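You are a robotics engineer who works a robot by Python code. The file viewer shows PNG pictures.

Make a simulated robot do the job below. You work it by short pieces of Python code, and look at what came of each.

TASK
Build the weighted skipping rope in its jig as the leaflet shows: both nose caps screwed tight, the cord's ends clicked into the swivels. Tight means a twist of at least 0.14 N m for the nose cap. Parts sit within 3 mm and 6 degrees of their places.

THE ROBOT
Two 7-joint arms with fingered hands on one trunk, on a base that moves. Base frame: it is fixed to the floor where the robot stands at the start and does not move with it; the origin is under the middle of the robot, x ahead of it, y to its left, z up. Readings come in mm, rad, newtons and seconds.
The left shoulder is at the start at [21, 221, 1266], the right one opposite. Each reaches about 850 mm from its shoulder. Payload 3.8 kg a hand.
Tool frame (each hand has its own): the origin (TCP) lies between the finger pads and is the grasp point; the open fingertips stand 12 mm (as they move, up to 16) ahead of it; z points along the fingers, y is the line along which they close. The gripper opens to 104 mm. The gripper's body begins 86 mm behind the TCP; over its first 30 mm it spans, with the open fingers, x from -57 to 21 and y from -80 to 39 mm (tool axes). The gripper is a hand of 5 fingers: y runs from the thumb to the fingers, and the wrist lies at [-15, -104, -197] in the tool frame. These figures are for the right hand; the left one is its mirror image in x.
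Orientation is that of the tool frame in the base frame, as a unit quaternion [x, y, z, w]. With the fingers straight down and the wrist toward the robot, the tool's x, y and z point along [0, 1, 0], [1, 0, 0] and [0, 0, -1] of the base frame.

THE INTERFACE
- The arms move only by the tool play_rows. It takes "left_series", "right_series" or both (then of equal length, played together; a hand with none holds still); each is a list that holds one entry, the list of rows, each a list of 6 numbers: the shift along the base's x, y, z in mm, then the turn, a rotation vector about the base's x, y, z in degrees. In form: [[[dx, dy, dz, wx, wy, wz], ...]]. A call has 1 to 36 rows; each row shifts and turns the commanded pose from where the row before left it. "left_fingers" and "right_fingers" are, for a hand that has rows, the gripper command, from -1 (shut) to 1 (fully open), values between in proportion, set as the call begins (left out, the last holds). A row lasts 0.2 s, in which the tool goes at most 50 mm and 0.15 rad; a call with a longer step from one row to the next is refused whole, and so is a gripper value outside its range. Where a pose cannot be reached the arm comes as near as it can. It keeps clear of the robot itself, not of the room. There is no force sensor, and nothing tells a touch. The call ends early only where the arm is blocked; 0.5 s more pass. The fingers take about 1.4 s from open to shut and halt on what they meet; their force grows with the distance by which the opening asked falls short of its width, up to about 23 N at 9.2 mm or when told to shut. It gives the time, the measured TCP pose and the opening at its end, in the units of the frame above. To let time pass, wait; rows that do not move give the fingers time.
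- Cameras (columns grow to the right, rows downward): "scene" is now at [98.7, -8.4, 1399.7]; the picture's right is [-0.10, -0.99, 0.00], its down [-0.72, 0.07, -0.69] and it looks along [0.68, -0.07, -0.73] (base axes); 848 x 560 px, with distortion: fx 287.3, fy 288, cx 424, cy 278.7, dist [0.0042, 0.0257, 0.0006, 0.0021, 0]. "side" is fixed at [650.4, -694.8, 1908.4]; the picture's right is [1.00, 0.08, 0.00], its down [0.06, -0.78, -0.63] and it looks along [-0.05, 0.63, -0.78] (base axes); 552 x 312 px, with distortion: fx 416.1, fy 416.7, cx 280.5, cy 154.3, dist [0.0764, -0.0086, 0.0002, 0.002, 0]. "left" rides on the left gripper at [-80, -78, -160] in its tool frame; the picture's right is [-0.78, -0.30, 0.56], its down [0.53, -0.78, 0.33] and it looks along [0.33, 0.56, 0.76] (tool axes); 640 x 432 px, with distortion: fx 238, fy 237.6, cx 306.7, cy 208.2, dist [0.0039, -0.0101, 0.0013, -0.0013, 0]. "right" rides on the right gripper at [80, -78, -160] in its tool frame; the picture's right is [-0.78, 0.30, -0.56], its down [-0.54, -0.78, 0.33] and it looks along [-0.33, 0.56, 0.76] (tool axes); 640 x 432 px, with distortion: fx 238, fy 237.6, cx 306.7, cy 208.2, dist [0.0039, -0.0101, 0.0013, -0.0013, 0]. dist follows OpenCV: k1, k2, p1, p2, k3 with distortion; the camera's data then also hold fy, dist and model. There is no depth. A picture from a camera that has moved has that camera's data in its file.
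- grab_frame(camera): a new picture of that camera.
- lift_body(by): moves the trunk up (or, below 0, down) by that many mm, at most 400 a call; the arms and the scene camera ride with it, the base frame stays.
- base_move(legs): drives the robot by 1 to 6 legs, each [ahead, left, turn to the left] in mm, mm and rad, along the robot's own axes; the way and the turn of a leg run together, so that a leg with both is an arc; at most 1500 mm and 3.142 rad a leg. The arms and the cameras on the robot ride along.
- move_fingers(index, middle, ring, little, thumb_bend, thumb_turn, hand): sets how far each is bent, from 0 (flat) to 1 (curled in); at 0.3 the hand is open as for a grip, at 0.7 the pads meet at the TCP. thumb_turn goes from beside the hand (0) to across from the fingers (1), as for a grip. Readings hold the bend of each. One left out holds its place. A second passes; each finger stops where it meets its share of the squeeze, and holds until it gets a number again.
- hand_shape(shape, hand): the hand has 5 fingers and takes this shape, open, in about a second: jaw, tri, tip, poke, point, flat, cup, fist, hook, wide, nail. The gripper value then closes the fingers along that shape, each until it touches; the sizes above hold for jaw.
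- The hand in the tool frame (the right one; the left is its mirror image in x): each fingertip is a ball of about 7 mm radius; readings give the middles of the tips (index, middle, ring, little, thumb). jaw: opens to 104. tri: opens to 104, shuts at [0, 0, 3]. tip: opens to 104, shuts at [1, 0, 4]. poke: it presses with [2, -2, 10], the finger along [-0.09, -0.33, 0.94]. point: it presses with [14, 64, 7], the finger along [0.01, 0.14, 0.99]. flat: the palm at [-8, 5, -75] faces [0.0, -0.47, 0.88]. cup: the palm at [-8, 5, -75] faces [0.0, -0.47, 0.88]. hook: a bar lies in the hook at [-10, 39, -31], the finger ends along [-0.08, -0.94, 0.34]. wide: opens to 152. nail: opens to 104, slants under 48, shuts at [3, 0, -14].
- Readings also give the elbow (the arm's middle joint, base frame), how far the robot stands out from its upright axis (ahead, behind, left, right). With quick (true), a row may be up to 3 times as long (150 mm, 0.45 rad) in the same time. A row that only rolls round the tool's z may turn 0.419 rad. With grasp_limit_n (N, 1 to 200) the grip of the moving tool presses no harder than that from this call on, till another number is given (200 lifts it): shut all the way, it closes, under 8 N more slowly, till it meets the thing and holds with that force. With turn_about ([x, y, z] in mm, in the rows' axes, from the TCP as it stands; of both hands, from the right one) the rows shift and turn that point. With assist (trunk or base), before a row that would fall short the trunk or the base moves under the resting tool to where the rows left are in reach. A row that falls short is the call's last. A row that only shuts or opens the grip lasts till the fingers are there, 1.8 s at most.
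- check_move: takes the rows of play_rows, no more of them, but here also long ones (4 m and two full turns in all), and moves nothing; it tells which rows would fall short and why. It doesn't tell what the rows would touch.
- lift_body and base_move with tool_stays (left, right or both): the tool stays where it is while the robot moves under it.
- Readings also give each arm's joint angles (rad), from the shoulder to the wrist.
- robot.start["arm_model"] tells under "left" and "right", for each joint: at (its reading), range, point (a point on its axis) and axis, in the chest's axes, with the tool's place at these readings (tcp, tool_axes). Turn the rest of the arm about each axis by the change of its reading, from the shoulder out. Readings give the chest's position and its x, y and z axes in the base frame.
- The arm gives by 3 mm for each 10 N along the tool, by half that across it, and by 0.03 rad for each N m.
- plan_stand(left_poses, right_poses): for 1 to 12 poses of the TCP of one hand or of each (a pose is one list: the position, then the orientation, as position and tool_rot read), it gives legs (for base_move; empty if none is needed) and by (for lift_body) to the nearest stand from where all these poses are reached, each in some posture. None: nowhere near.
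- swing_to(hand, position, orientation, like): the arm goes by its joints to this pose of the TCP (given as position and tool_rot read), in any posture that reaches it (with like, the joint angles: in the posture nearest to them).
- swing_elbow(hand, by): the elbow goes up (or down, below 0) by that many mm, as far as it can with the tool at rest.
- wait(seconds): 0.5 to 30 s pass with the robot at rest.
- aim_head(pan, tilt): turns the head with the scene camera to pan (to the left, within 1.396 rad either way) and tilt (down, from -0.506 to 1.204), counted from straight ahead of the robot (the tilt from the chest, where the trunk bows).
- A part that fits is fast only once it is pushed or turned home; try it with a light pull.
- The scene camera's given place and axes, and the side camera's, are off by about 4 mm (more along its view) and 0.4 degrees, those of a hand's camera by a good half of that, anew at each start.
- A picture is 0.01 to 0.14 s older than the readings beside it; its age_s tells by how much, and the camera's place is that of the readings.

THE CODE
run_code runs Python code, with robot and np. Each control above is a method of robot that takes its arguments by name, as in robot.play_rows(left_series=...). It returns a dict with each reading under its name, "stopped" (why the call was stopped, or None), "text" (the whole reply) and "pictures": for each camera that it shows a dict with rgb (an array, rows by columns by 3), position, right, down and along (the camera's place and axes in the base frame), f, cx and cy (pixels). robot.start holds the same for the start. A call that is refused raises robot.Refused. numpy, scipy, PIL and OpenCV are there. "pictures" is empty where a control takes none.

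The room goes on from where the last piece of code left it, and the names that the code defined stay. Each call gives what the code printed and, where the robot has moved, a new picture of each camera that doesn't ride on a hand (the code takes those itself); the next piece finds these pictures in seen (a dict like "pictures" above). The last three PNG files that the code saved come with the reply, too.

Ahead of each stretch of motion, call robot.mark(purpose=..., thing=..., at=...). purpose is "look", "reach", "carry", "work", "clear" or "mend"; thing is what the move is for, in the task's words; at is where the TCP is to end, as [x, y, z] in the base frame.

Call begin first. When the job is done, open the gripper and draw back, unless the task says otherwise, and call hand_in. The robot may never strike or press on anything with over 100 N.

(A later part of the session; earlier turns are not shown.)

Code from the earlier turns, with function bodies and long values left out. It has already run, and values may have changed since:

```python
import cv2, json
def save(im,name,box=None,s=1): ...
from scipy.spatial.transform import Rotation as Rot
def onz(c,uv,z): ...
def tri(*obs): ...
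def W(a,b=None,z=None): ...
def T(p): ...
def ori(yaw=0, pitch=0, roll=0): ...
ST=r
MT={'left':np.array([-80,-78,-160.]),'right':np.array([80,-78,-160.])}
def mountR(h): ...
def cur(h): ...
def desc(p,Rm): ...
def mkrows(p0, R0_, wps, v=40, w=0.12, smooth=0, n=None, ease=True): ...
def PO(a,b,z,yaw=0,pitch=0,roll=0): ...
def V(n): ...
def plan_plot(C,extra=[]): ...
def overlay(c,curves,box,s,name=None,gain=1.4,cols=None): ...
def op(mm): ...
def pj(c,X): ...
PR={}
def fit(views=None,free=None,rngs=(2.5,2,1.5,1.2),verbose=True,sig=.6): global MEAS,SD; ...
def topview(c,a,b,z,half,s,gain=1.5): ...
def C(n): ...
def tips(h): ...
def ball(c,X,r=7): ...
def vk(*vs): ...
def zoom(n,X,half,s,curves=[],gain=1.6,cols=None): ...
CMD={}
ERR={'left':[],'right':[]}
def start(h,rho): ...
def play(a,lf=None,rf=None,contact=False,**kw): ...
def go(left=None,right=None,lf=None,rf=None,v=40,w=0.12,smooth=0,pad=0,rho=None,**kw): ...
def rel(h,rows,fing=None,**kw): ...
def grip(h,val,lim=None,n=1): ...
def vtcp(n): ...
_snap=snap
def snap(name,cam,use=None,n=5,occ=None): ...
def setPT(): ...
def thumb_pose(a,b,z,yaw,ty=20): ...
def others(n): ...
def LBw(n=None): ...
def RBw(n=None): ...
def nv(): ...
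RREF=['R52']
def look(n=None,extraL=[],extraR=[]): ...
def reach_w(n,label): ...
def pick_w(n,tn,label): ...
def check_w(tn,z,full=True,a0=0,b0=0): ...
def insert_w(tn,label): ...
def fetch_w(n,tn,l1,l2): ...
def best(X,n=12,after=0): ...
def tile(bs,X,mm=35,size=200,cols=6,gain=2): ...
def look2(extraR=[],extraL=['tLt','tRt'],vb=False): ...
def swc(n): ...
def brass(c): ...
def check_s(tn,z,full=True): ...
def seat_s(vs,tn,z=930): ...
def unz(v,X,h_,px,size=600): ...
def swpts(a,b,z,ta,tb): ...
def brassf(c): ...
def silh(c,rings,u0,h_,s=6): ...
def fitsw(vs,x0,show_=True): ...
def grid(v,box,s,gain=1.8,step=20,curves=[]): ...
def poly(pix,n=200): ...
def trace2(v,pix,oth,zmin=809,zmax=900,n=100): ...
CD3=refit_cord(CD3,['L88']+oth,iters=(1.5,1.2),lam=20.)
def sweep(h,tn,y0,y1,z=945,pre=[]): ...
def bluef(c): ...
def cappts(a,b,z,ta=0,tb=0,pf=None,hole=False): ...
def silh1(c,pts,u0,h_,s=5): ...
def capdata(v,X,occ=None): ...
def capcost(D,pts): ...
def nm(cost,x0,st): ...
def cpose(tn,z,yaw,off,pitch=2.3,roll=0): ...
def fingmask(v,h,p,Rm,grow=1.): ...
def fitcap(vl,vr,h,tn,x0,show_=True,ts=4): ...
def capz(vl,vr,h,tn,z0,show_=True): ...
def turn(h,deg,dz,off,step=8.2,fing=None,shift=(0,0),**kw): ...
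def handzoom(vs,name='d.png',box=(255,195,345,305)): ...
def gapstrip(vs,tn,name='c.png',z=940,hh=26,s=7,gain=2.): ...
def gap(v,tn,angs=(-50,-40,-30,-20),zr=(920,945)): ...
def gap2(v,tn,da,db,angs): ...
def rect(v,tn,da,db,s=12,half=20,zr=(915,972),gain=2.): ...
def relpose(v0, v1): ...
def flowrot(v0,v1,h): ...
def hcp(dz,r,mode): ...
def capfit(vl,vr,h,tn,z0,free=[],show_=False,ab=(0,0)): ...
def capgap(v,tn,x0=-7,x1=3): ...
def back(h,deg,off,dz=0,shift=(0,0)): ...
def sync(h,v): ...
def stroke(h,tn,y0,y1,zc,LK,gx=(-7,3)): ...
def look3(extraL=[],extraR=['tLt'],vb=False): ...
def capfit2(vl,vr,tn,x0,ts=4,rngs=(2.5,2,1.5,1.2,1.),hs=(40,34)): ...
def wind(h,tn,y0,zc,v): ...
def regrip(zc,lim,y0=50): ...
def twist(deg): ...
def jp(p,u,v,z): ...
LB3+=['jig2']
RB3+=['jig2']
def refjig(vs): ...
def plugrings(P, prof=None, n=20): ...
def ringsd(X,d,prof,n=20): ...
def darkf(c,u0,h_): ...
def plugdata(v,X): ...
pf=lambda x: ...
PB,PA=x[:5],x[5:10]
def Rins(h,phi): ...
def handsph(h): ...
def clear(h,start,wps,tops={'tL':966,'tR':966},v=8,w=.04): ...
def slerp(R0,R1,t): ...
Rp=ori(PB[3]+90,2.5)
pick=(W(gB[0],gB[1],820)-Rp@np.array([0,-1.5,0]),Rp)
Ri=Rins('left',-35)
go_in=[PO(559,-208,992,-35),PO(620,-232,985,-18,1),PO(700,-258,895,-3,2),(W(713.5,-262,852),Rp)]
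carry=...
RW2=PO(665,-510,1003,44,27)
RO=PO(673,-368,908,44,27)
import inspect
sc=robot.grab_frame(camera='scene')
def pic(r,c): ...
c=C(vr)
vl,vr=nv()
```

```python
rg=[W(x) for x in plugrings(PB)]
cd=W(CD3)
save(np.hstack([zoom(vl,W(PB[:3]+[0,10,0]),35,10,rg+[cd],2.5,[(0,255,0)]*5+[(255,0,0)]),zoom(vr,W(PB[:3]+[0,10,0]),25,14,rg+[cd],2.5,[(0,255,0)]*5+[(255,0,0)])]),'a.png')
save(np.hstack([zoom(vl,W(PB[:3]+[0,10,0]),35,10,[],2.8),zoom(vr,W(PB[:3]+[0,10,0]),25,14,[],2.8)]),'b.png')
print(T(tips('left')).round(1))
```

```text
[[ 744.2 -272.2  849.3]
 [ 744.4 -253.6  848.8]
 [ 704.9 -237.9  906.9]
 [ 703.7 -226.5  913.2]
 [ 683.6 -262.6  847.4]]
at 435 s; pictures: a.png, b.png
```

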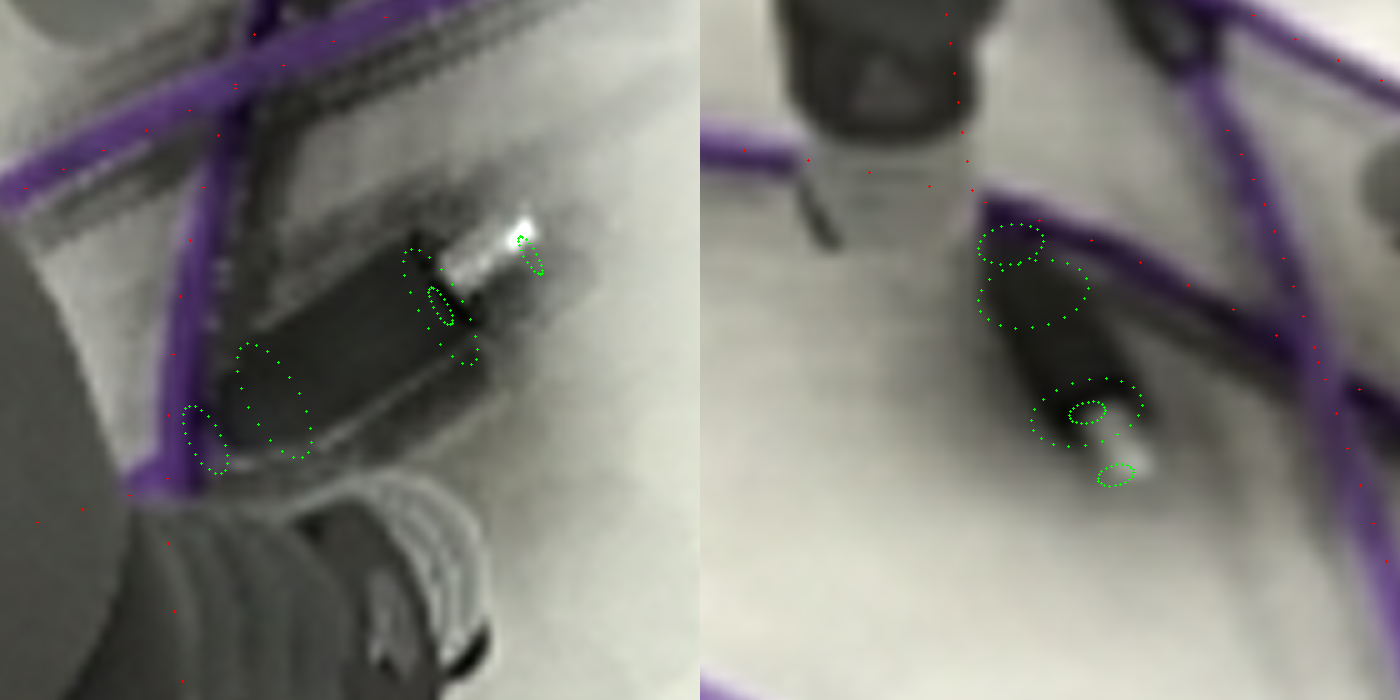

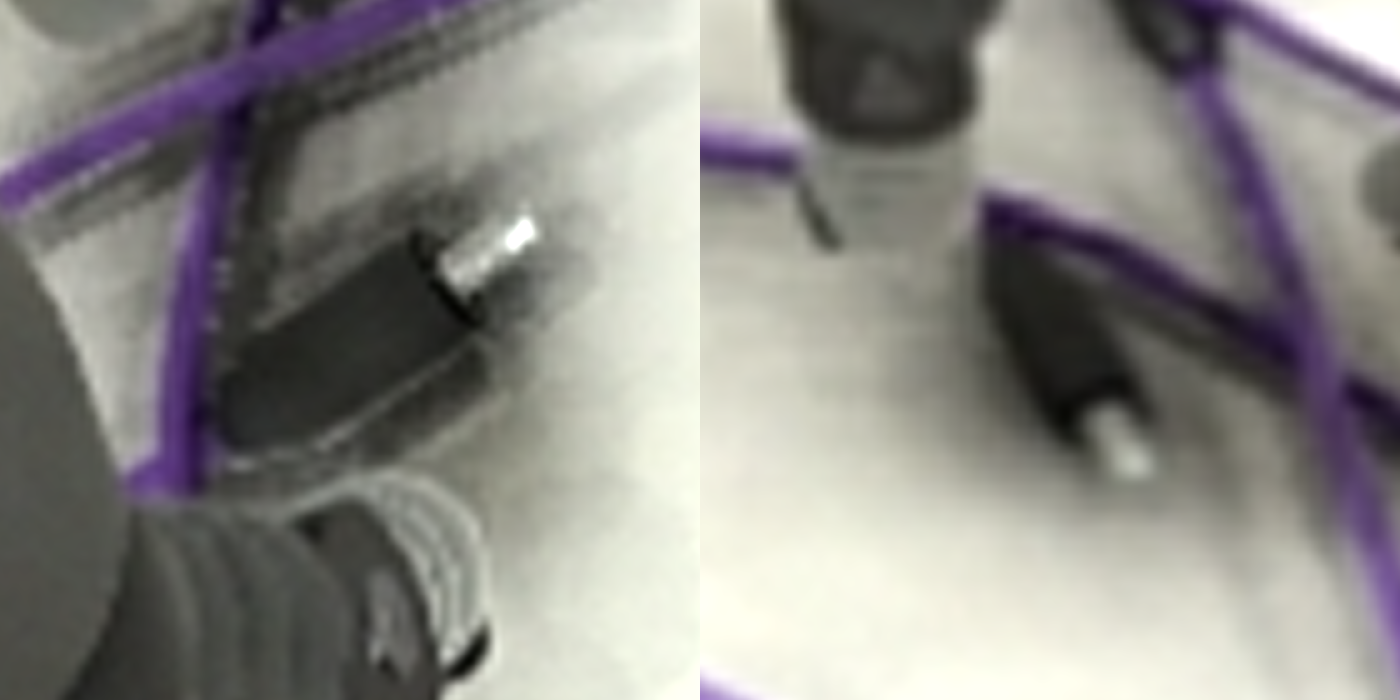

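```python
X0=PB[:3]+[0,10,0]
for nme,pl,pr_ in [('base',(447,279),(400,412)),('tip',(529,227),(434,468))]:
    X,e=tri((C(vl),unz(vl,X0,35,pl,700)),(C(vr),unz(vr,X0,25,pr_,700)));print(nme,T(X).round(1),e, T(onz(C(vl),unz(vl,X0,35,pl,700),813.8)).round(1),T(onz(C(vr),unz(vr,X0,25,pr_,700),813.8)).round(1))
for pl in [(413,232),(477,325),(310,295),(368,405),(250,335),(300,435),(222,385),(238,445)]:
    print(pl,T(onz(C(vl),unz(vl,X0,35,pl,700),813.8)).round(1))
im=topview(C(vl),714,-250,813.8,35,12,2.8)
for k in range(-30,31,10):
    cv2.line(im,(int((35+k)*12),0),(int((35+k)*12),15),(255,0,0));cv2.putText(im,str(-250-k),(int((35+k)*12)-15,30),0,.45,(255,0,0))
    cv2.line(im,(0,int((35+k)*12)),(15,int((35+k)*12)),(255,0,0));cv2.putText(im,str(714-k),(18,int((35+k)*12)+4),0,.45,(255,0,0))
save(im,'a.png')
```

```text
base [ 713.1 -265.   817.3] [[0.1, 0.6], [0.4, 0.0]] [ 715.2 -263.8  813.8] [ 715.  -261.5  813.8]
tip [ 713.2 -274.6  818. ] [[0.1, 0.4], [0.2, 0.0]] [ 715.5 -273.2  813.8] [ 715.8 -270.6  813.8]
(413, 232) [ 721.1 -262.3  813.8]
(477, 325) [ 709.8 -264.8  813.8]
(310, 295) [ 721.  -249.9  813.8]
(368, 405) [ 708.3 -251.7  813.8]
(250, 335) [ 720.6 -242.4  813.8]
(300, 435) [ 709.1 -244.   813.8]
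(222, 385) [ 717.6 -237.8  813.8]
(238, 445) [ 711.3 -237.4  813.8]
at 435 s; pictures: a.png
```

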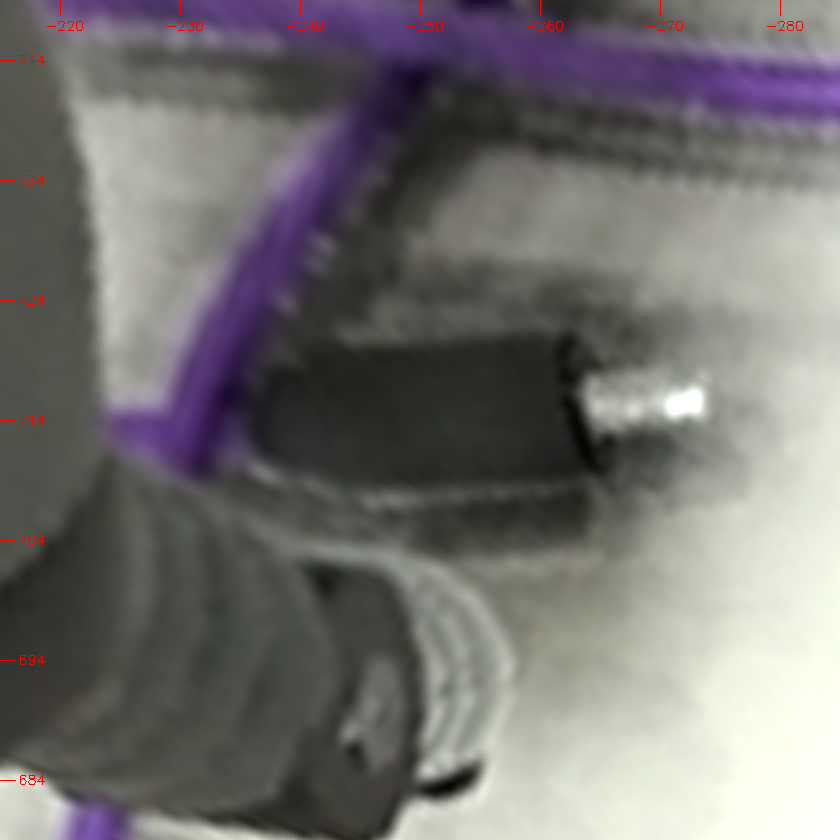

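```python
sync('left',vl)
PB=np.array([714.7,-264.0,813.8,-88.7,0])
pick=PO(714.7,-251.3,820.2,1.0,2.5)
wp=[PO(714.9,-263,835,1.0,2.5),PO(714.9,-262.5,821.8,1.0,2.5),PO(714.8,-257,820.8,1.0,2.5),pick]
r=go(left=wp,lf=op(17),v=7,contact=True,grasp_limit_n=8)
vl,vr=look3([],[])
print(desc(*vtcp(vl)),ST['left_fingertips'])
X0=PB[:3]+[0,10,0]
save(np.hstack([zoom(vl,W(X0),44,8,[],2.8),zoom(vr,W(X0),32,11,[],2.8)]),'a.png')
save(C(vr),'b.png',box=(0,0,320,280),s=3)
```

```text
left 186 cam-tcp [ 715.5 -251.7  821.3    0.7    2.5   -0.1] read [ 715.3 -250.8  821.9    0.8    2.4   -0.1] open 16.7 q [1.319, 0.112, -1.963, 1.243, 0.616, -0.998, 1.662] elbow [ 480.   24. 1171.]
   err [ 0.8 -0.4  1.1] [-0.1  0.  -0.3]
[ 714.8 -252.   822.2    0.8    2.3   -0.1] [[-9.0, 15.9, 4.4], [8.9, 15.1, 4.4], [24.9, -7.2, -55.5], [36.3, -8.2, -61.9], [-0.7, -15.9, 2.8]]
at 438 s; pictures: scene, side, a.png, b.png
```

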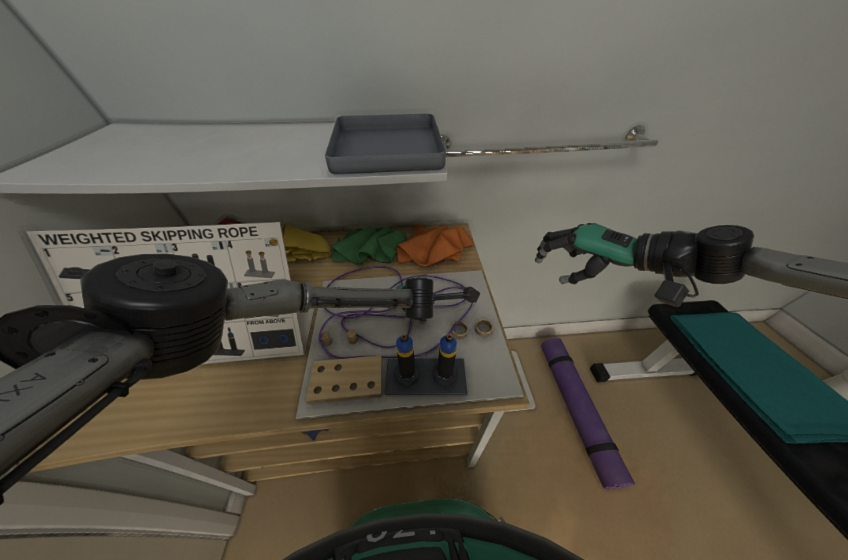

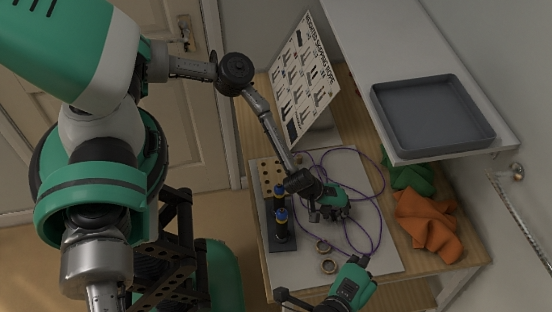

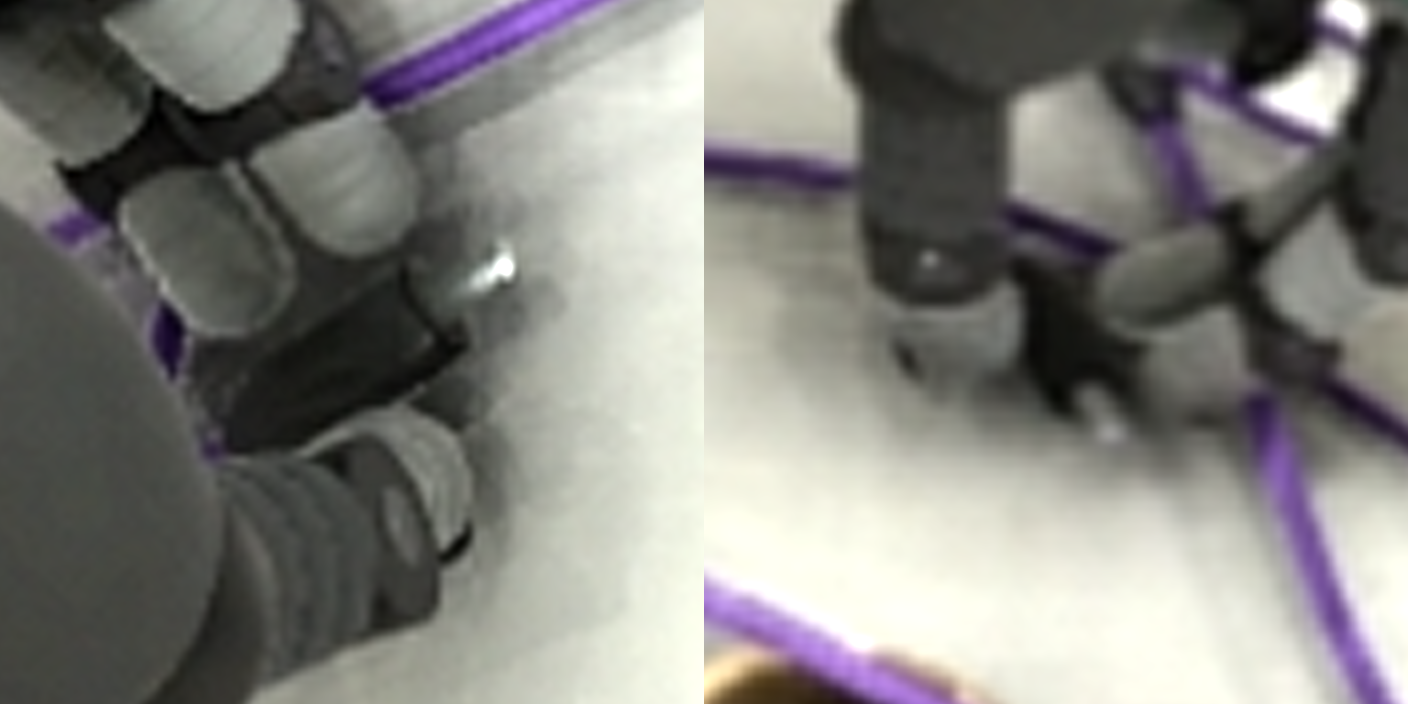

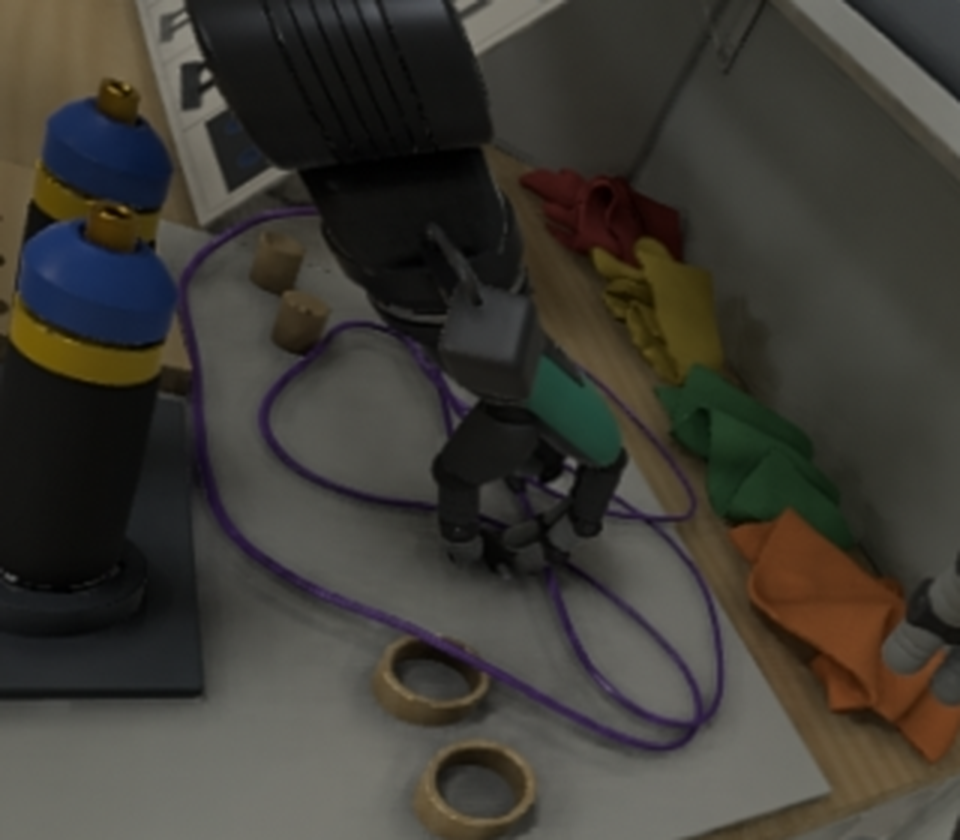

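```python
p,Rm=vtcp(vl);tp=np.array(ST['left_fingertips'])@Rm.T+p
print(T(tp).round(1))
rg=[W(x) for x in plugrings(PB,[(0,5.5),(-19.4,5.5),(-27.8,3.3),(0,1.9),(10,1.9)])]
ims=[]
for v,h_,s in((vl,44,8),(vr,32,11)):
    ims.append(zoom(v,W(X0),h_,s,rg+[ball(C(v),tp[i]) for i in(0,1,4)],2.8,[(0,255,0)]*5+[(255,0,0)]*3))
save(np.hstack(ims),'a.png')
snap('Sx','side');snap('Hx','scene')
save(np.hstack([zoom('Sx',W(X0),25,14,[],2.5),zoom('Hx',W(X0),25,14,[],2.5)]),'b.png')
im=topview(C(vl),714,-250,815,50,8,2.8);save(im,'c.png')
```

```text
[[ 730.9 -260.7  818.5]
 [ 729.9 -242.9  818.4]
 [ 705.  -227.1  877.4]
 [ 703.5 -215.7  883.7]
 [ 699.  -252.9  818.8]]
at 438 s; pictures: a.png, b.png, c.png
```

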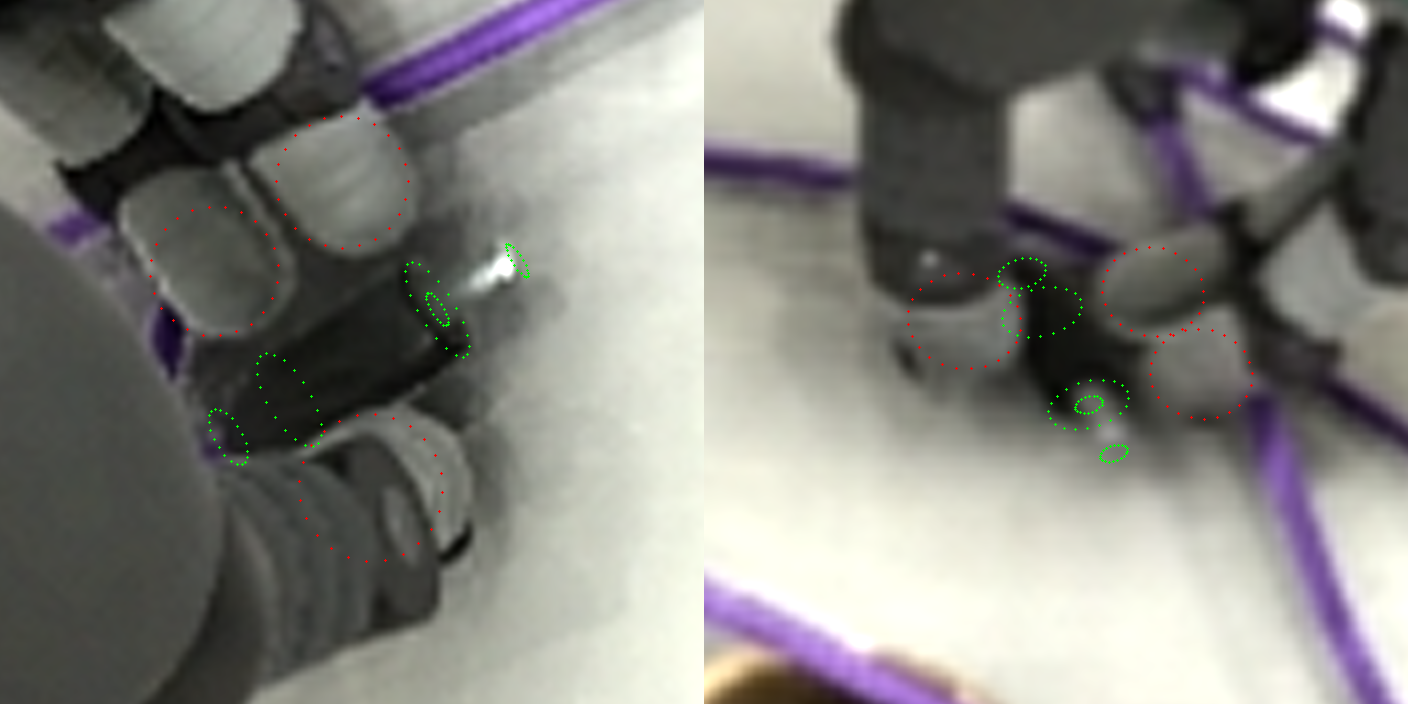

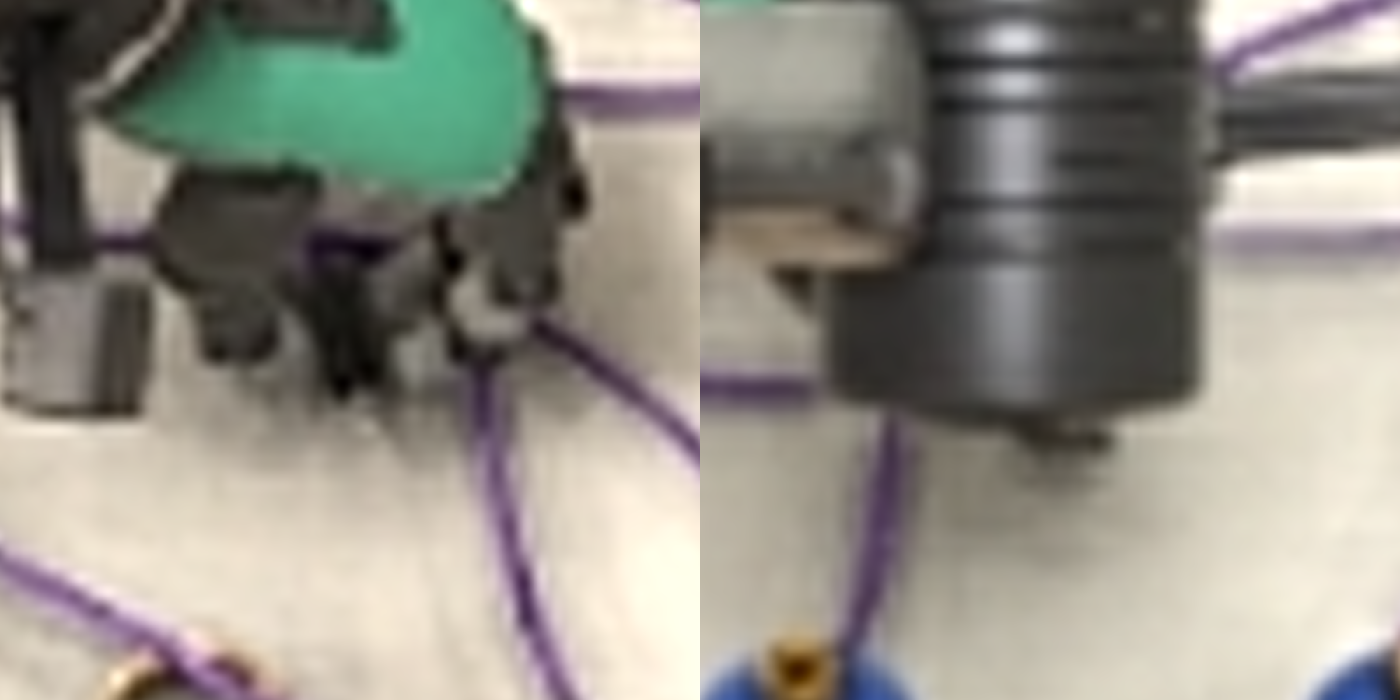

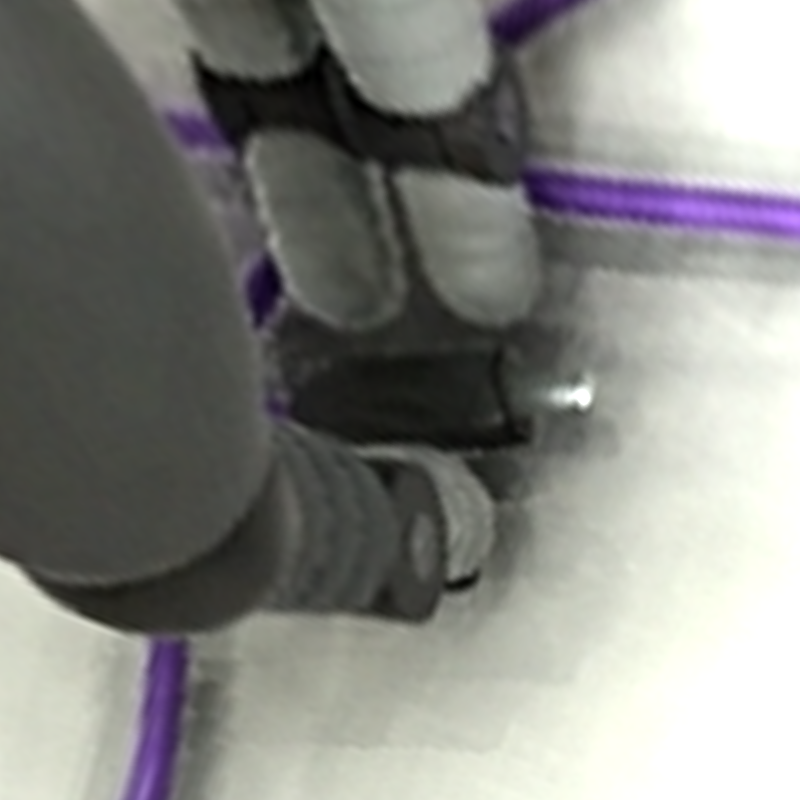

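```python
r=rel('left',[[0,0,-1.3],[0,0,0]],contact=True)
r=grip('left',-1,8)
vl,vr=look3([],[])
print(desc(*vtcp(vl)),ST['left_fingertips'])
save(np.hstack([zoom(vl,W(X0),44,8,[],2.8),zoom(vr,W(X0),32,11,[],2.8)]),'a.png')
```

```text
left 187 cam-tcp [ 716.  -252.4  821.7    0.7    2.4   -0.2] read [ 715.6 -251.4  822.3    0.7    2.3   -0.3] open 15.0 q [1.319, 0.11, -1.96, 1.237, 0.618, -0.995, 1.658] elbow [ 480.   23. 1170.]
   err [ 1.3 -1.1  2.8] [-0.2  0.1 -0.3]
left 188 cam-tcp [ 716.3 -251.9  821.7    0.5    2.3   -0.1] read [ 715.5 -251.6  821.2    0.7    2.3   -0.2] open 7.2 q [1.318, 0.112, -1.962, 1.239, 0.62, -0.997, 1.658] elbow [ 477.   22. 1170.]
   err [ 1.6 -0.6  2.8] [-0.1  0.2 -0.5]
[[-9.1, 8.1, 4.2], [7.9, 10.5, 3.3], [25.1, -6.4, -60.1], [36.3, -6.8, -66.3], [0.6, -13.2, 3.0]]
[ 716.  -252.1  821.6    0.4    2.1   -0. ] [[-9.1, 8.1, 4.2], [7.9, 10.5, 3.3], [25.1, -6.4, -60.1], [36.3, -6.8, -66.3], [0.6, -13.2, 3.0]]
at 440 s; pictures: scene, side, a.png
```

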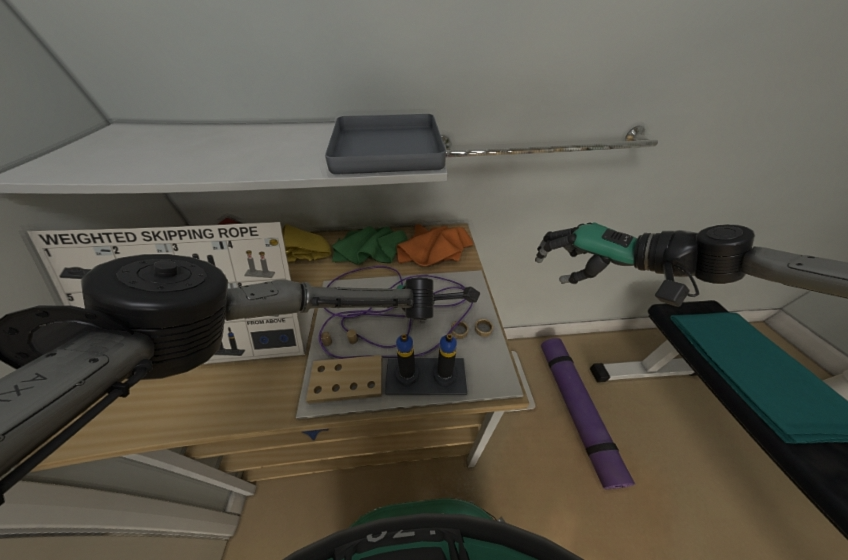

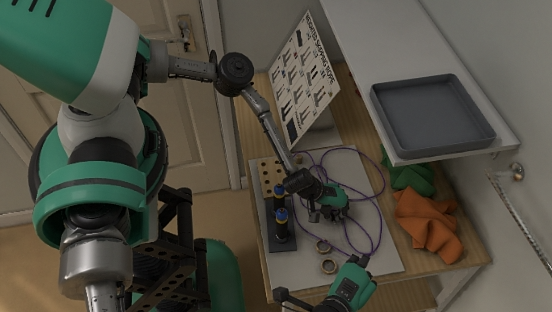

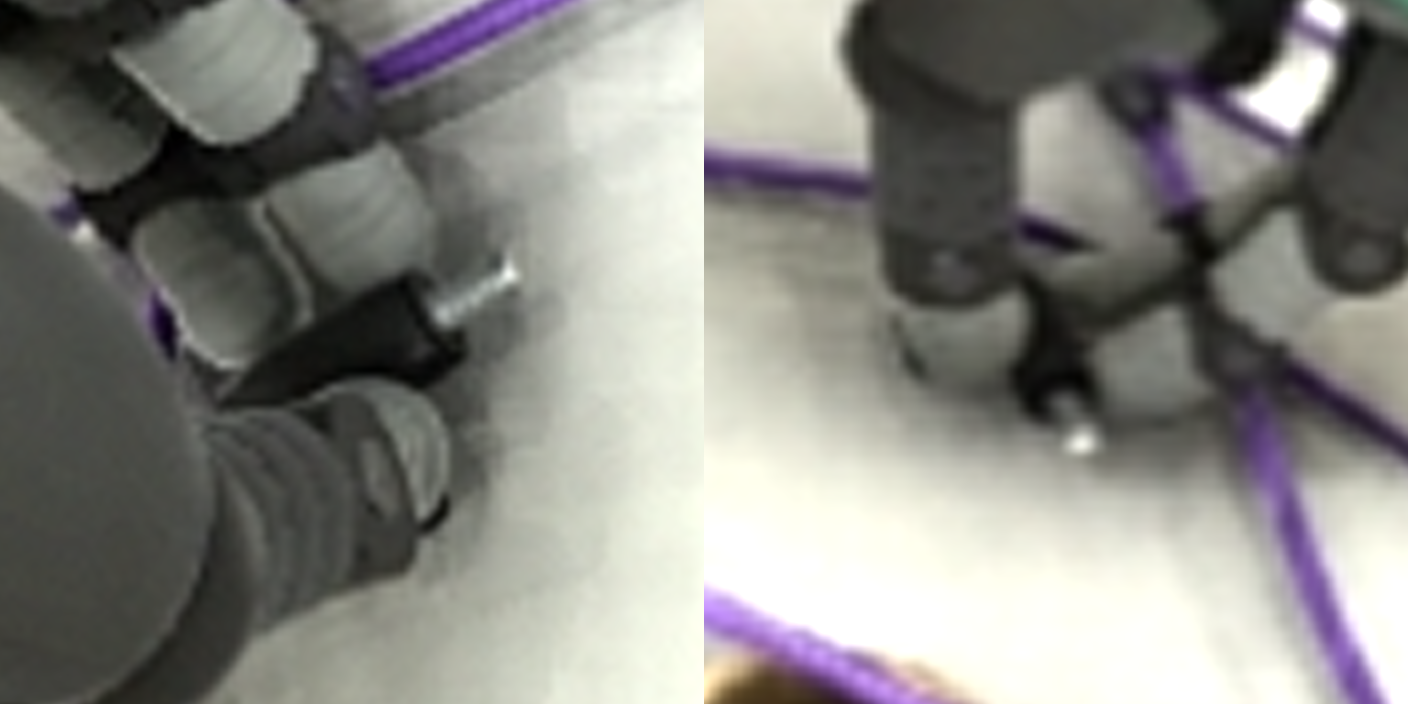

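```python
p,Rm=vtcp(vl);tp=np.array(ST['left_fingertips'])@Rm.T+p
print(T(tp).round(1))
for nme,pl,pr_ in [('base',(436,316),(1064-704,400)),('tip',(517,275),(1081-704,444))]:
    X,e=tri((C(vl),unz(vl,X0,44,pl,704)),(C(vr),unz(vr,X0,32,pr_,704)));print(nme,T(X).round(1),e,((X-p)@Rm).round(1), T(onz(C(vl),unz(vl,X0,44,pl,704),813.8)).round(1),T(onz(C(vr),unz(vr,X0,32,pr_,704),813.8)).round(1))
save(np.hstack([overlay(C(vl),[],(275,215,345,285),10,None,3.2),overlay(C(vl),[ball(C(vl),tp[i]) for i in(0,1,4)],(275,215,345,285),10,None,3.2)]),'a.png')
snap('Sx','side')
save(np.hstack([zoom('Sx',W(X0),20,17.5,[],2.5),zoom(vr,W(X0),20,17.5,[],3.2)]),'b.png')
```

```text
[[ 724.3 -261.2  817.7]
 [ 726.6 -244.2  818.7]
 [ 707.2 -227.1  881.4]
 [ 706.5 -215.9  887.6]
 [ 702.9 -251.6  818.1]]
base [ 712.1 -264.5  816.1] [[0.2, 0.9], [0.5, 0.0]] [-12.4  -4.2   5.4] [ 714.1 -263.7  813.8] [ 712.9 -262.3  813.8]
tip [ 711.  -274.5  817.1] [[0.3, 1.0], [0.6, -0.0]] [-22.3  -5.4   4.3] [ 713.5 -273.5  813.8] [ 712.3 -271.4  813.8]
at 440 s; pictures: a.png, b.png
```

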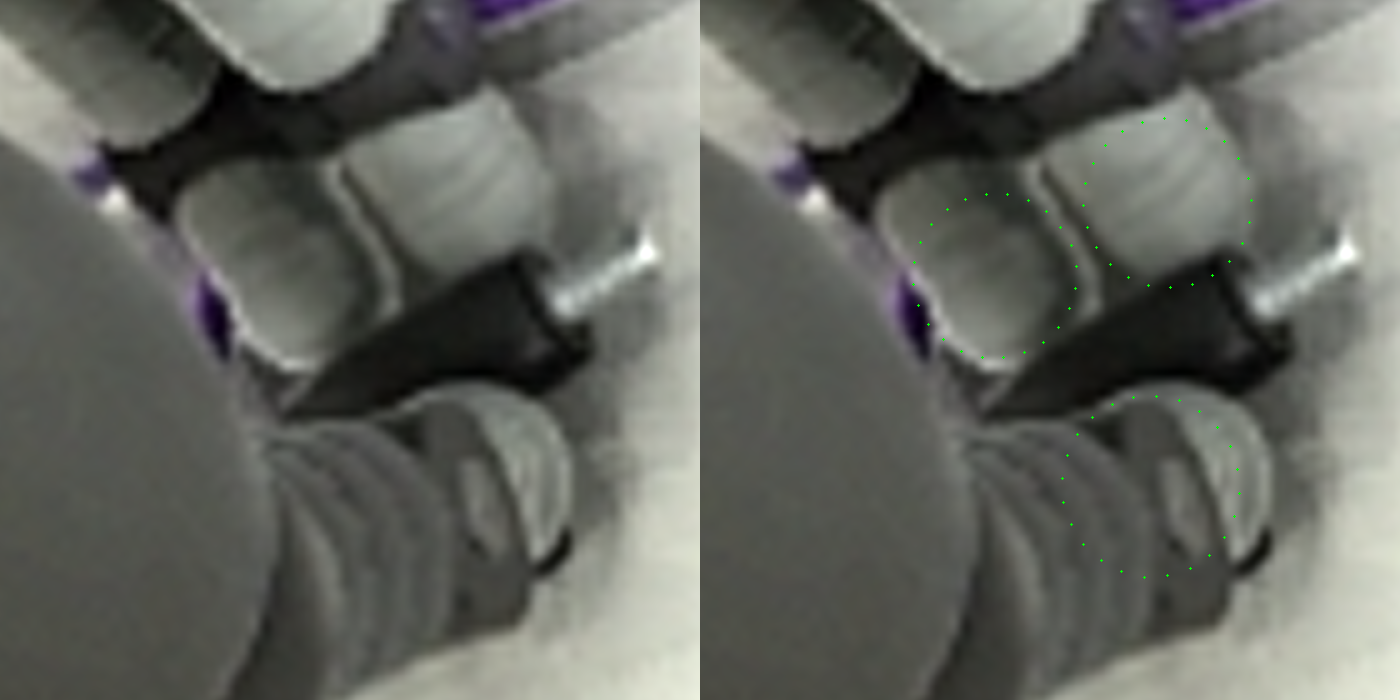

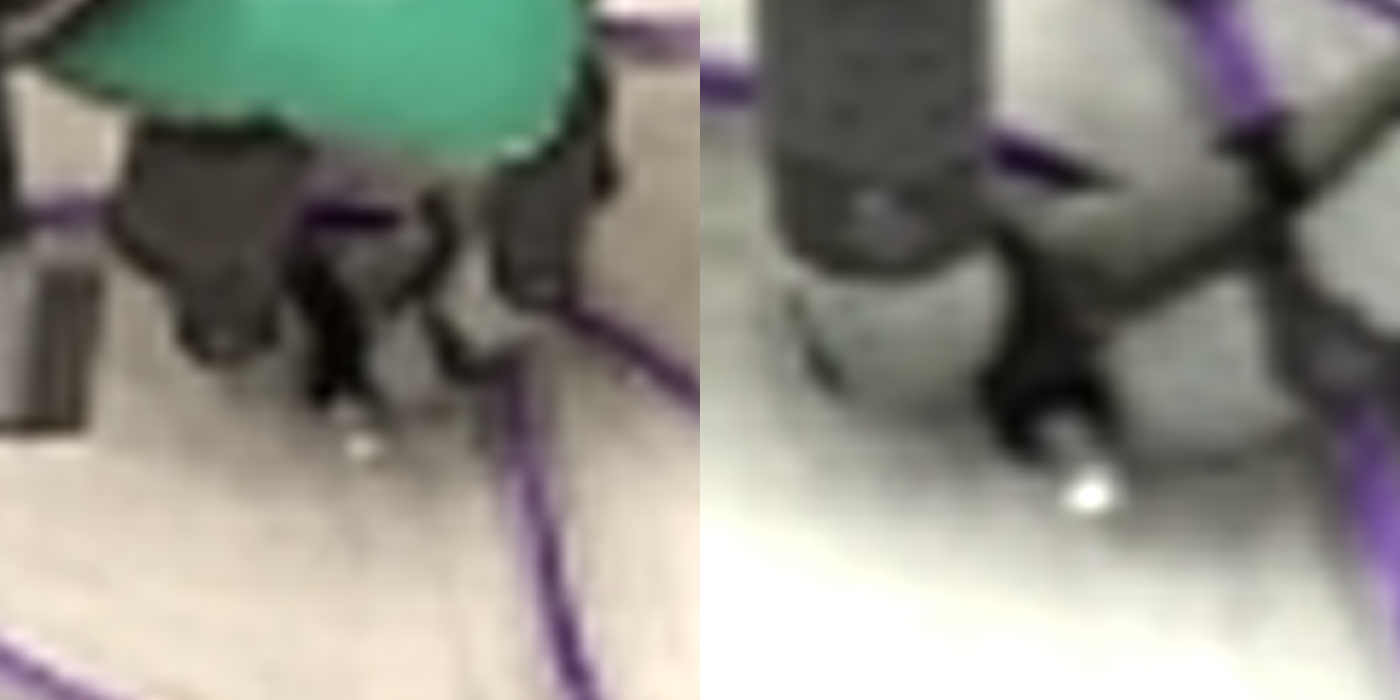

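```python
tL=np.array([PR['tLa'],PR['tLb'],965.3]);print(tL,PR['tRa'],PR['tRb'])
tipT=np.array([-22.2,-3.8,6.0])
hov=(W(tL+[0,0,6])-Ri@tipT,Ri);print(desc(*hov))
Rp=CMD['left'][1]
cw=[(W(714,-262,840),Rp),(W(703,-280,895),slerp(Rp,Ri,.1)),(W(650,-262,985),slerp(Rp,Ri,.5)),(W(578,-222,1025),slerp(Rp,Ri,.85)),(W(533,-211,1024),Ri),(hov[0]+[0,0,8],Ri),hov]
st=(CMD['left'][0]+np.median(ERR['left'][-12:],0),Rp)
rowsL=mkrows(*st,cw,v=26,w=.135,smooth=1);N=len(rowsL);print(N)
sync('right',vr)
k0=int(N*.4);rowsR=[[0]*6]*k0+mkrows(*start('right',0),[RO],n=N-k0-3)+[[0]*6]*3
print(robot.check_move(left_series=[rowsL])['text'][:200]);print(robot.check_move(right_series=[rowsR])['text'][:200])
def roll(st,rows):
    p,Rm=st;p=p.copy();out=[]
    for r_ in rows: p=p+r_[:3];Rm=Rot.from_rotvec(np.radians(r_[3:])).as_matrix()@Rm;out.append((p,Rm))
    return out
def pairgap(Pl,Pr):
    return min(np.linalg.norm(Pl[0]+Pl[1]@c1-Pr[0]-Pr[1]@c2)-r1-r2 for c1,r1 in handsph('left') for c2,r2 in handsph('right'))
print([round(pairgap(a_,b_)) for a_,b_ in zip(roll(st,rowsL),roll(start('right',0),rowsR))])
print(clear('left',st,cw));print(clear('left',cw[2],cw[3:]));print(clear('right',start('right',0),[RO]))
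print(np.abs(np.array(rowsL)).max(0),np.linalg.norm(np.array(rowsL)[:,3:],axis=1).max())
def camat(h,P):
    c=dict(C(vl if h=='left' else vr));M=(P[1]@mountR(h).T).T;c['position']=P[0]+P[1]@MT[h];c['right'],c['down'],c['along']=M;return c
print(pj(camat('right',RO),W(tL)[None]),T(camat('right',RO)['position']),pj(camat('left',hov),W(tL)[None]),T(camat('left',hov)['position']))
```

```text
[ 557.64080723 -205.51051033  965.3       ] 549.4350547509823 -285.0885577188053
[ 550.5 -205.2  993.5 -125.    -0.    90. ]
22
every row is in reach
left fingertips at the last pose, as now bent (base frame): [[586.0, -58.0, 985.0], [585.0, -59.0, 1002.0], [531.0, -22.0, 1019.0], [525.0, -20.0, 1030.0], [592.0, -37.0, 994.0]]
every row is in reach
right fingertips at the last pose, as now bent (base frame): [[756.0, -145.0, 919.0], [771.0, -154.0, 919.0], [755.0, -214.0, 954.0], [763.0, -224.0, 960.0], [736.0, -197.0, 892.
[117, 111, 114, 126, 146, 161, 160, 162, 157, 147, 143, 139, 138, 136, 138, 140, 142, 136, 133, 139, 143, 146]
(np.float64(15.1), 'tL', 'sphere', 5, 'at 0.00', array([ 602., -242., 1018.]))
(np.float64(17.3), 'tL', 'sphere', 19, 'at 0.17', array([ 569., -212., 1007.]))
(np.float64(100.2), 'tR', 'sphere', 0, 'at 0.95', array([ 515., -409., 1015.]))
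[16.5718  8.6856 23.1955  4.0929  4.1144  5.1122] 7.733996806955637
[[ 86.34583836 -16.1797492 ]] [ 515.18253719 -409.18946503 1015.14978489] [[345.61552783 240.62531554]] [464.22093946 -49.51574021 913.5       ]
at 440 s; pictures: scene, side
```

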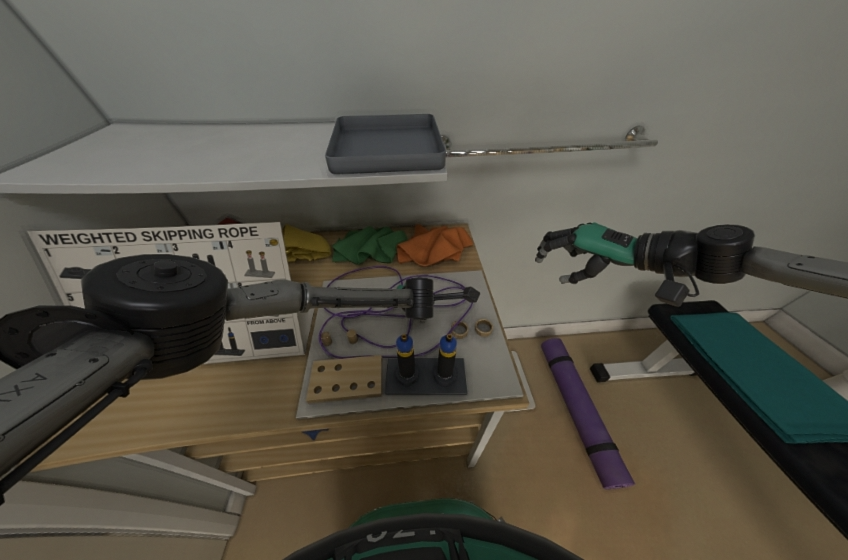

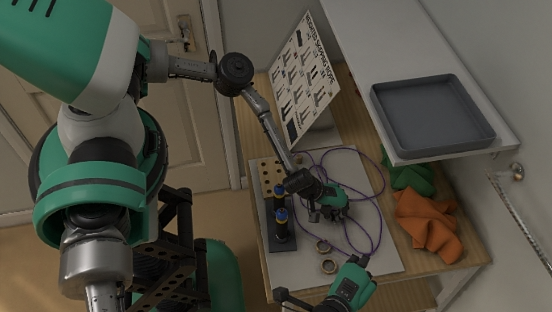

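```python
res=[]
for ca,cb,cz in [(470,-400,1000),(480,-400,1015),(450,-380,1005),(500,-410,1015),(470,-420,1030)]:
  for yw in(30,44,55,65):
    for pt in(27,40,50,60):
      for rl in (0,-15,15):
        Rm=ori(yw,pt,rl);P=(W(ca,cb,cz)-Rm@MT['right'],Rm);c=camat('right',P);u=pj(c,W(np.array([tL,[553,-245,820],[659,-338,820],[550,-100,830]])))
        cl=clear('right',P,[(P[0]+[0,0,1],Rm)])[0];pg=pairgap(hov,P)
        if 45<u[0,0]<280 and 35<u[0,1]<400 and cl>45 and pg>60 and P[0][2]>880:
            res.append((np.degrees(Rot.from_matrix(Rm@RW2[1].T).magnitude()),desc(*P),u.round(0).tolist(),cl,round(pg),(ca,cb,cz)))
res.sort(key=lambda x:x[0])
for x in res[:25]: print(round(x[0]),*x[1:])
```

```text
0 [ 627.8 -378.8  922.9   44.    27.     0. ] [[156.0, 42.0], [107.0, 210.0], [243.0, 269.0], [73.0, 105.0]] 86.6 150 (470, -420, 1030)
11 [ 627.1 -329.5  907.9   55.    27.     0. ] [[217.0, 69.0], [147.0, 230.0], [273.0, 306.0], [135.0, 127.0]] 56.8 111 (480, -400, 1015)
11 [ 647.1 -339.5  907.9   55.    27.     0. ] [[187.0, 46.0], [120.0, 219.0], [254.0, 301.0], [114.0, 115.0]] 77.7 131 (500, -410, 1015)
11 [ 617.1 -349.5  922.9   55.    27.     0. ] [[214.0, 81.0], [152.0, 224.0], [266.0, 294.0], [139.0, 130.0]] 56.6 119 (470, -420, 1030)
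13 [ 642.5 -344.6  927.6   44.    40.     0. ] [[148.0, 75.0], [71.0, 266.0], [238.0, 324.0], [34.0, 148.0]] 74.9 133 (470, -400, 1000)
13 [ 652.5 -344.6  942.6   44.    40.     0. ] [[122.0, 86.0], [45.0, 282.0], [222.0, 338.0], [14.0, 158.0]] 80.1 139 (480, -400, 1015)
13 [ 622.5 -324.6  932.6   44.    40.     0. ] [[183.0, 109.0], [108.0, 287.0], [259.0, 337.0], [64.0, 169.0]] 49.4 105 (450, -380, 1005)
13 [ 672.5 -354.6  942.6   44.    40.     0. ] [[80.0, 61.0], [3.0, 276.0], [199.0, 337.0], [-18.0, 146.0]] 98.8 148 (500, -410, 1015)
13 [ 642.5 -364.6  957.6   44.    40.     0. ] [[119.0, 99.0], [51.0, 274.0], [212.0, 327.0], [21.0, 161.0]] 94.5 150 (470, -420, 1030)
14 [ 621.9 -341.4  921.2   55.    27.   -15. ] [[231.0, 51.0], [120.0, 204.0], [243.0, 291.0], [105.0, 80.0]] 49.8 99 (450, -380, 1005)
15 [ 612.1 -322.3  894.3   44.    27.    15. ] [[204.0, 87.0], [178.0, 256.0], [312.0, 302.0], [143.0, 163.0]] 48.0 113 (480, -400, 1015)
15 [ 632.1 -332.3  894.3   44.    27.    15. ] [[171.0, 73.0], [151.0, 252.0], [293.0, 300.0], [121.0, 157.0]] 69.9 134 (500, -410, 1015)
15 [ 602.1 -342.3  909.3   44.    27.    15. ] [[203.0, 99.0], [180.0, 249.0], [302.0, 292.0], [147.0, 165.0]] 46.5 119 (470, -420, 1030)
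15 [ 627.  -356.5  894.3   30.    27.    15. ] [[119.0, 55.0], [123.0, 253.0], [277.0, 276.0], [56.0, 153.0]] 79.0 142 (480, -400, 1015)
15 [ 647.  -366.5  894.3   30.    27.    15. ] [[72.0, 39.0], [89.0, 254.0], [258.0, 278.0], [25.0, 148.0]] 95.2 148 (500, -410, 1015)
15 [ 617.  -376.5  909.3   30.    27.    15. ] [[121.0, 71.0], [125.0, 246.0], [266.0, 268.0], [62.0, 155.0]] 84.4 158 (470, -420, 1030)
17 [ 628.8 -312.7  927.6   55.    40.     0. ] [[205.0, 113.0], [122.0, 280.0], [265.0, 354.0], [107.0, 173.0]] 51.8 103 (470, -400, 1000)
17 [ 638.8 -312.7  942.6   55.    40.     0. ] [[183.0, 122.0], [99.0, 293.0], [248.0, 367.0], [91.0, 181.0]] 57.8 110 (480, -400, 1015)
17 [ 658.8 -322.7  942.6   55.    40.     0. ] [[152.0, 102.0], [65.0, 283.0], [226.0, 363.0], [67.0, 170.0]] 77.3 131 (500, -410, 1015)
17 [ 628.8 -332.7  957.6   55.    40.     0. ] [[179.0, 133.0], [104.0, 285.0], [239.0, 354.0], [95.0, 184.0]] 66.6 115 (470, -420, 1030)
18 [ 650.8 -348.7  947.6   55.    40.   -15. ] [[156.0, 58.0], [26.0, 236.0], [195.0, 328.0], [18.0, 106.0]] 81.4 128 (470, -400, 1000)
18 [ 660.8 -348.7  962.6   55.    40.   -15. ] [[126.0, 63.0], [-6.0, 248.0], [175.0, 340.0], [-6.0, 112.0]] 89.3 136 (480, -400, 1015)
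18 [ 630.8 -328.7  952.6   55.    40.   -15. ] [[185.0, 98.0], [62.0, 265.0], [215.0, 345.0], [44.0, 133.0]] 56.9 101 (450, -380, 1005)
18 [ 650.8 -368.7  977.6   55.    40.   -15. ] [[120.0, 75.0], [2.0, 240.0], [166.0, 326.0], [-0.0, 116.0]] 105.1 150 (470, -420, 1030)
19 [ 637.2 -344.9  915.9   30.    40.    15. ] [[120.0, 95.0], [92.0, 299.0], [265.0, 320.0], [27.0, 192.0]] 72.3 143 (470, -400, 1000)
at 440 s; pictures: none, as the robot has not moved
```

```python
RO=PO(642.5,-344.6,927.6,44,40)
rowsL=mkrows(*st,cw,v=24,w=.125,smooth=1);N=len(rowsL)
k0=int(N*.45);rowsR=[[0]*6]*k0+mkrows(*start('right',0),[RO],n=N-k0-2)+[[0]*6]*2
t1=robot.check_move(left_series=[rowsL])['text'];t2=robot.check_move(right_series=[rowsR])['text']
gaps=[round(pairgap(a_,b_)) for a_,b_ in zip(roll(st,rowsL),roll(start('right',0),rowsR))];print(N,min(gaps),clear('right',start('right',0),[RO]))
assert 'every row is in reach' in t1 and 'every row is in reach' in t2 and min(gaps)>70,(t1,t2)
robot.mark(purpose='carry',thing="cord's end",at=hov[0].round(1).tolist())
r=play({'left':rowsL,'right':rowsR},lf=-1,grasp_limit_n=4.5)
vl,vr=nv()
_snap(vl,'left',LB3,2);_snap(vr,'right',RB3,2)
print(r['left_fingertips'],r['time'])
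save(np.hstack([overlay(C(vl),[],(290,195,380,285),7,None,2.5),zoom(vr,W(tL+[0,0,12]),45,7,[],2.5)]),'a.png')
save(C(vl),'b.png',s=2);save(C(vr),'c.png',s=2)
```

```text
24 111 (np.float64(74.9), 'tR', 'sphere', 19, 'at 0.96', array([ 595., -391.,  948.]))
left 189 cam-tcp [ 551.5 -205.8  994.2 -124.8   -0.1   89.8] read [ 551.6 -203.1  994.7 -124.6    0.    89.8] open 0.1 q [1.351, 0.983, -2.175, 2.114, -1.984, -0.586, 1.391] elbow [ 376.  249. 1206.]
right 190 cam-tcp [ 643.2 -345.3  926.2   44.2   40.3   -0.2] read [ 643.9 -346.1  928.3   44.3   40.3   -0.2] open 46.2 q [0.103, 1.026, -0.595, 1.913, 2.47, -0.155, -1.641] elbow [ 234. -661. 1101.]
   err [ 1.  -0.6  0.7] [0.1 0.1 0.2]
   err [ 0.7 -0.7 -1.4] [ 0.1 -0.3  0.1]
[[-8.9, 3.8, 3.6], [8.4, 3.7, 3.9], [25.2, -4.6, -63.4], [36.3, -5.5, -68.5], [-0.7, -3.5, 2.0]] 445.7
at 446 s; pictures: scene, side, a.png, b.png, c.png
```

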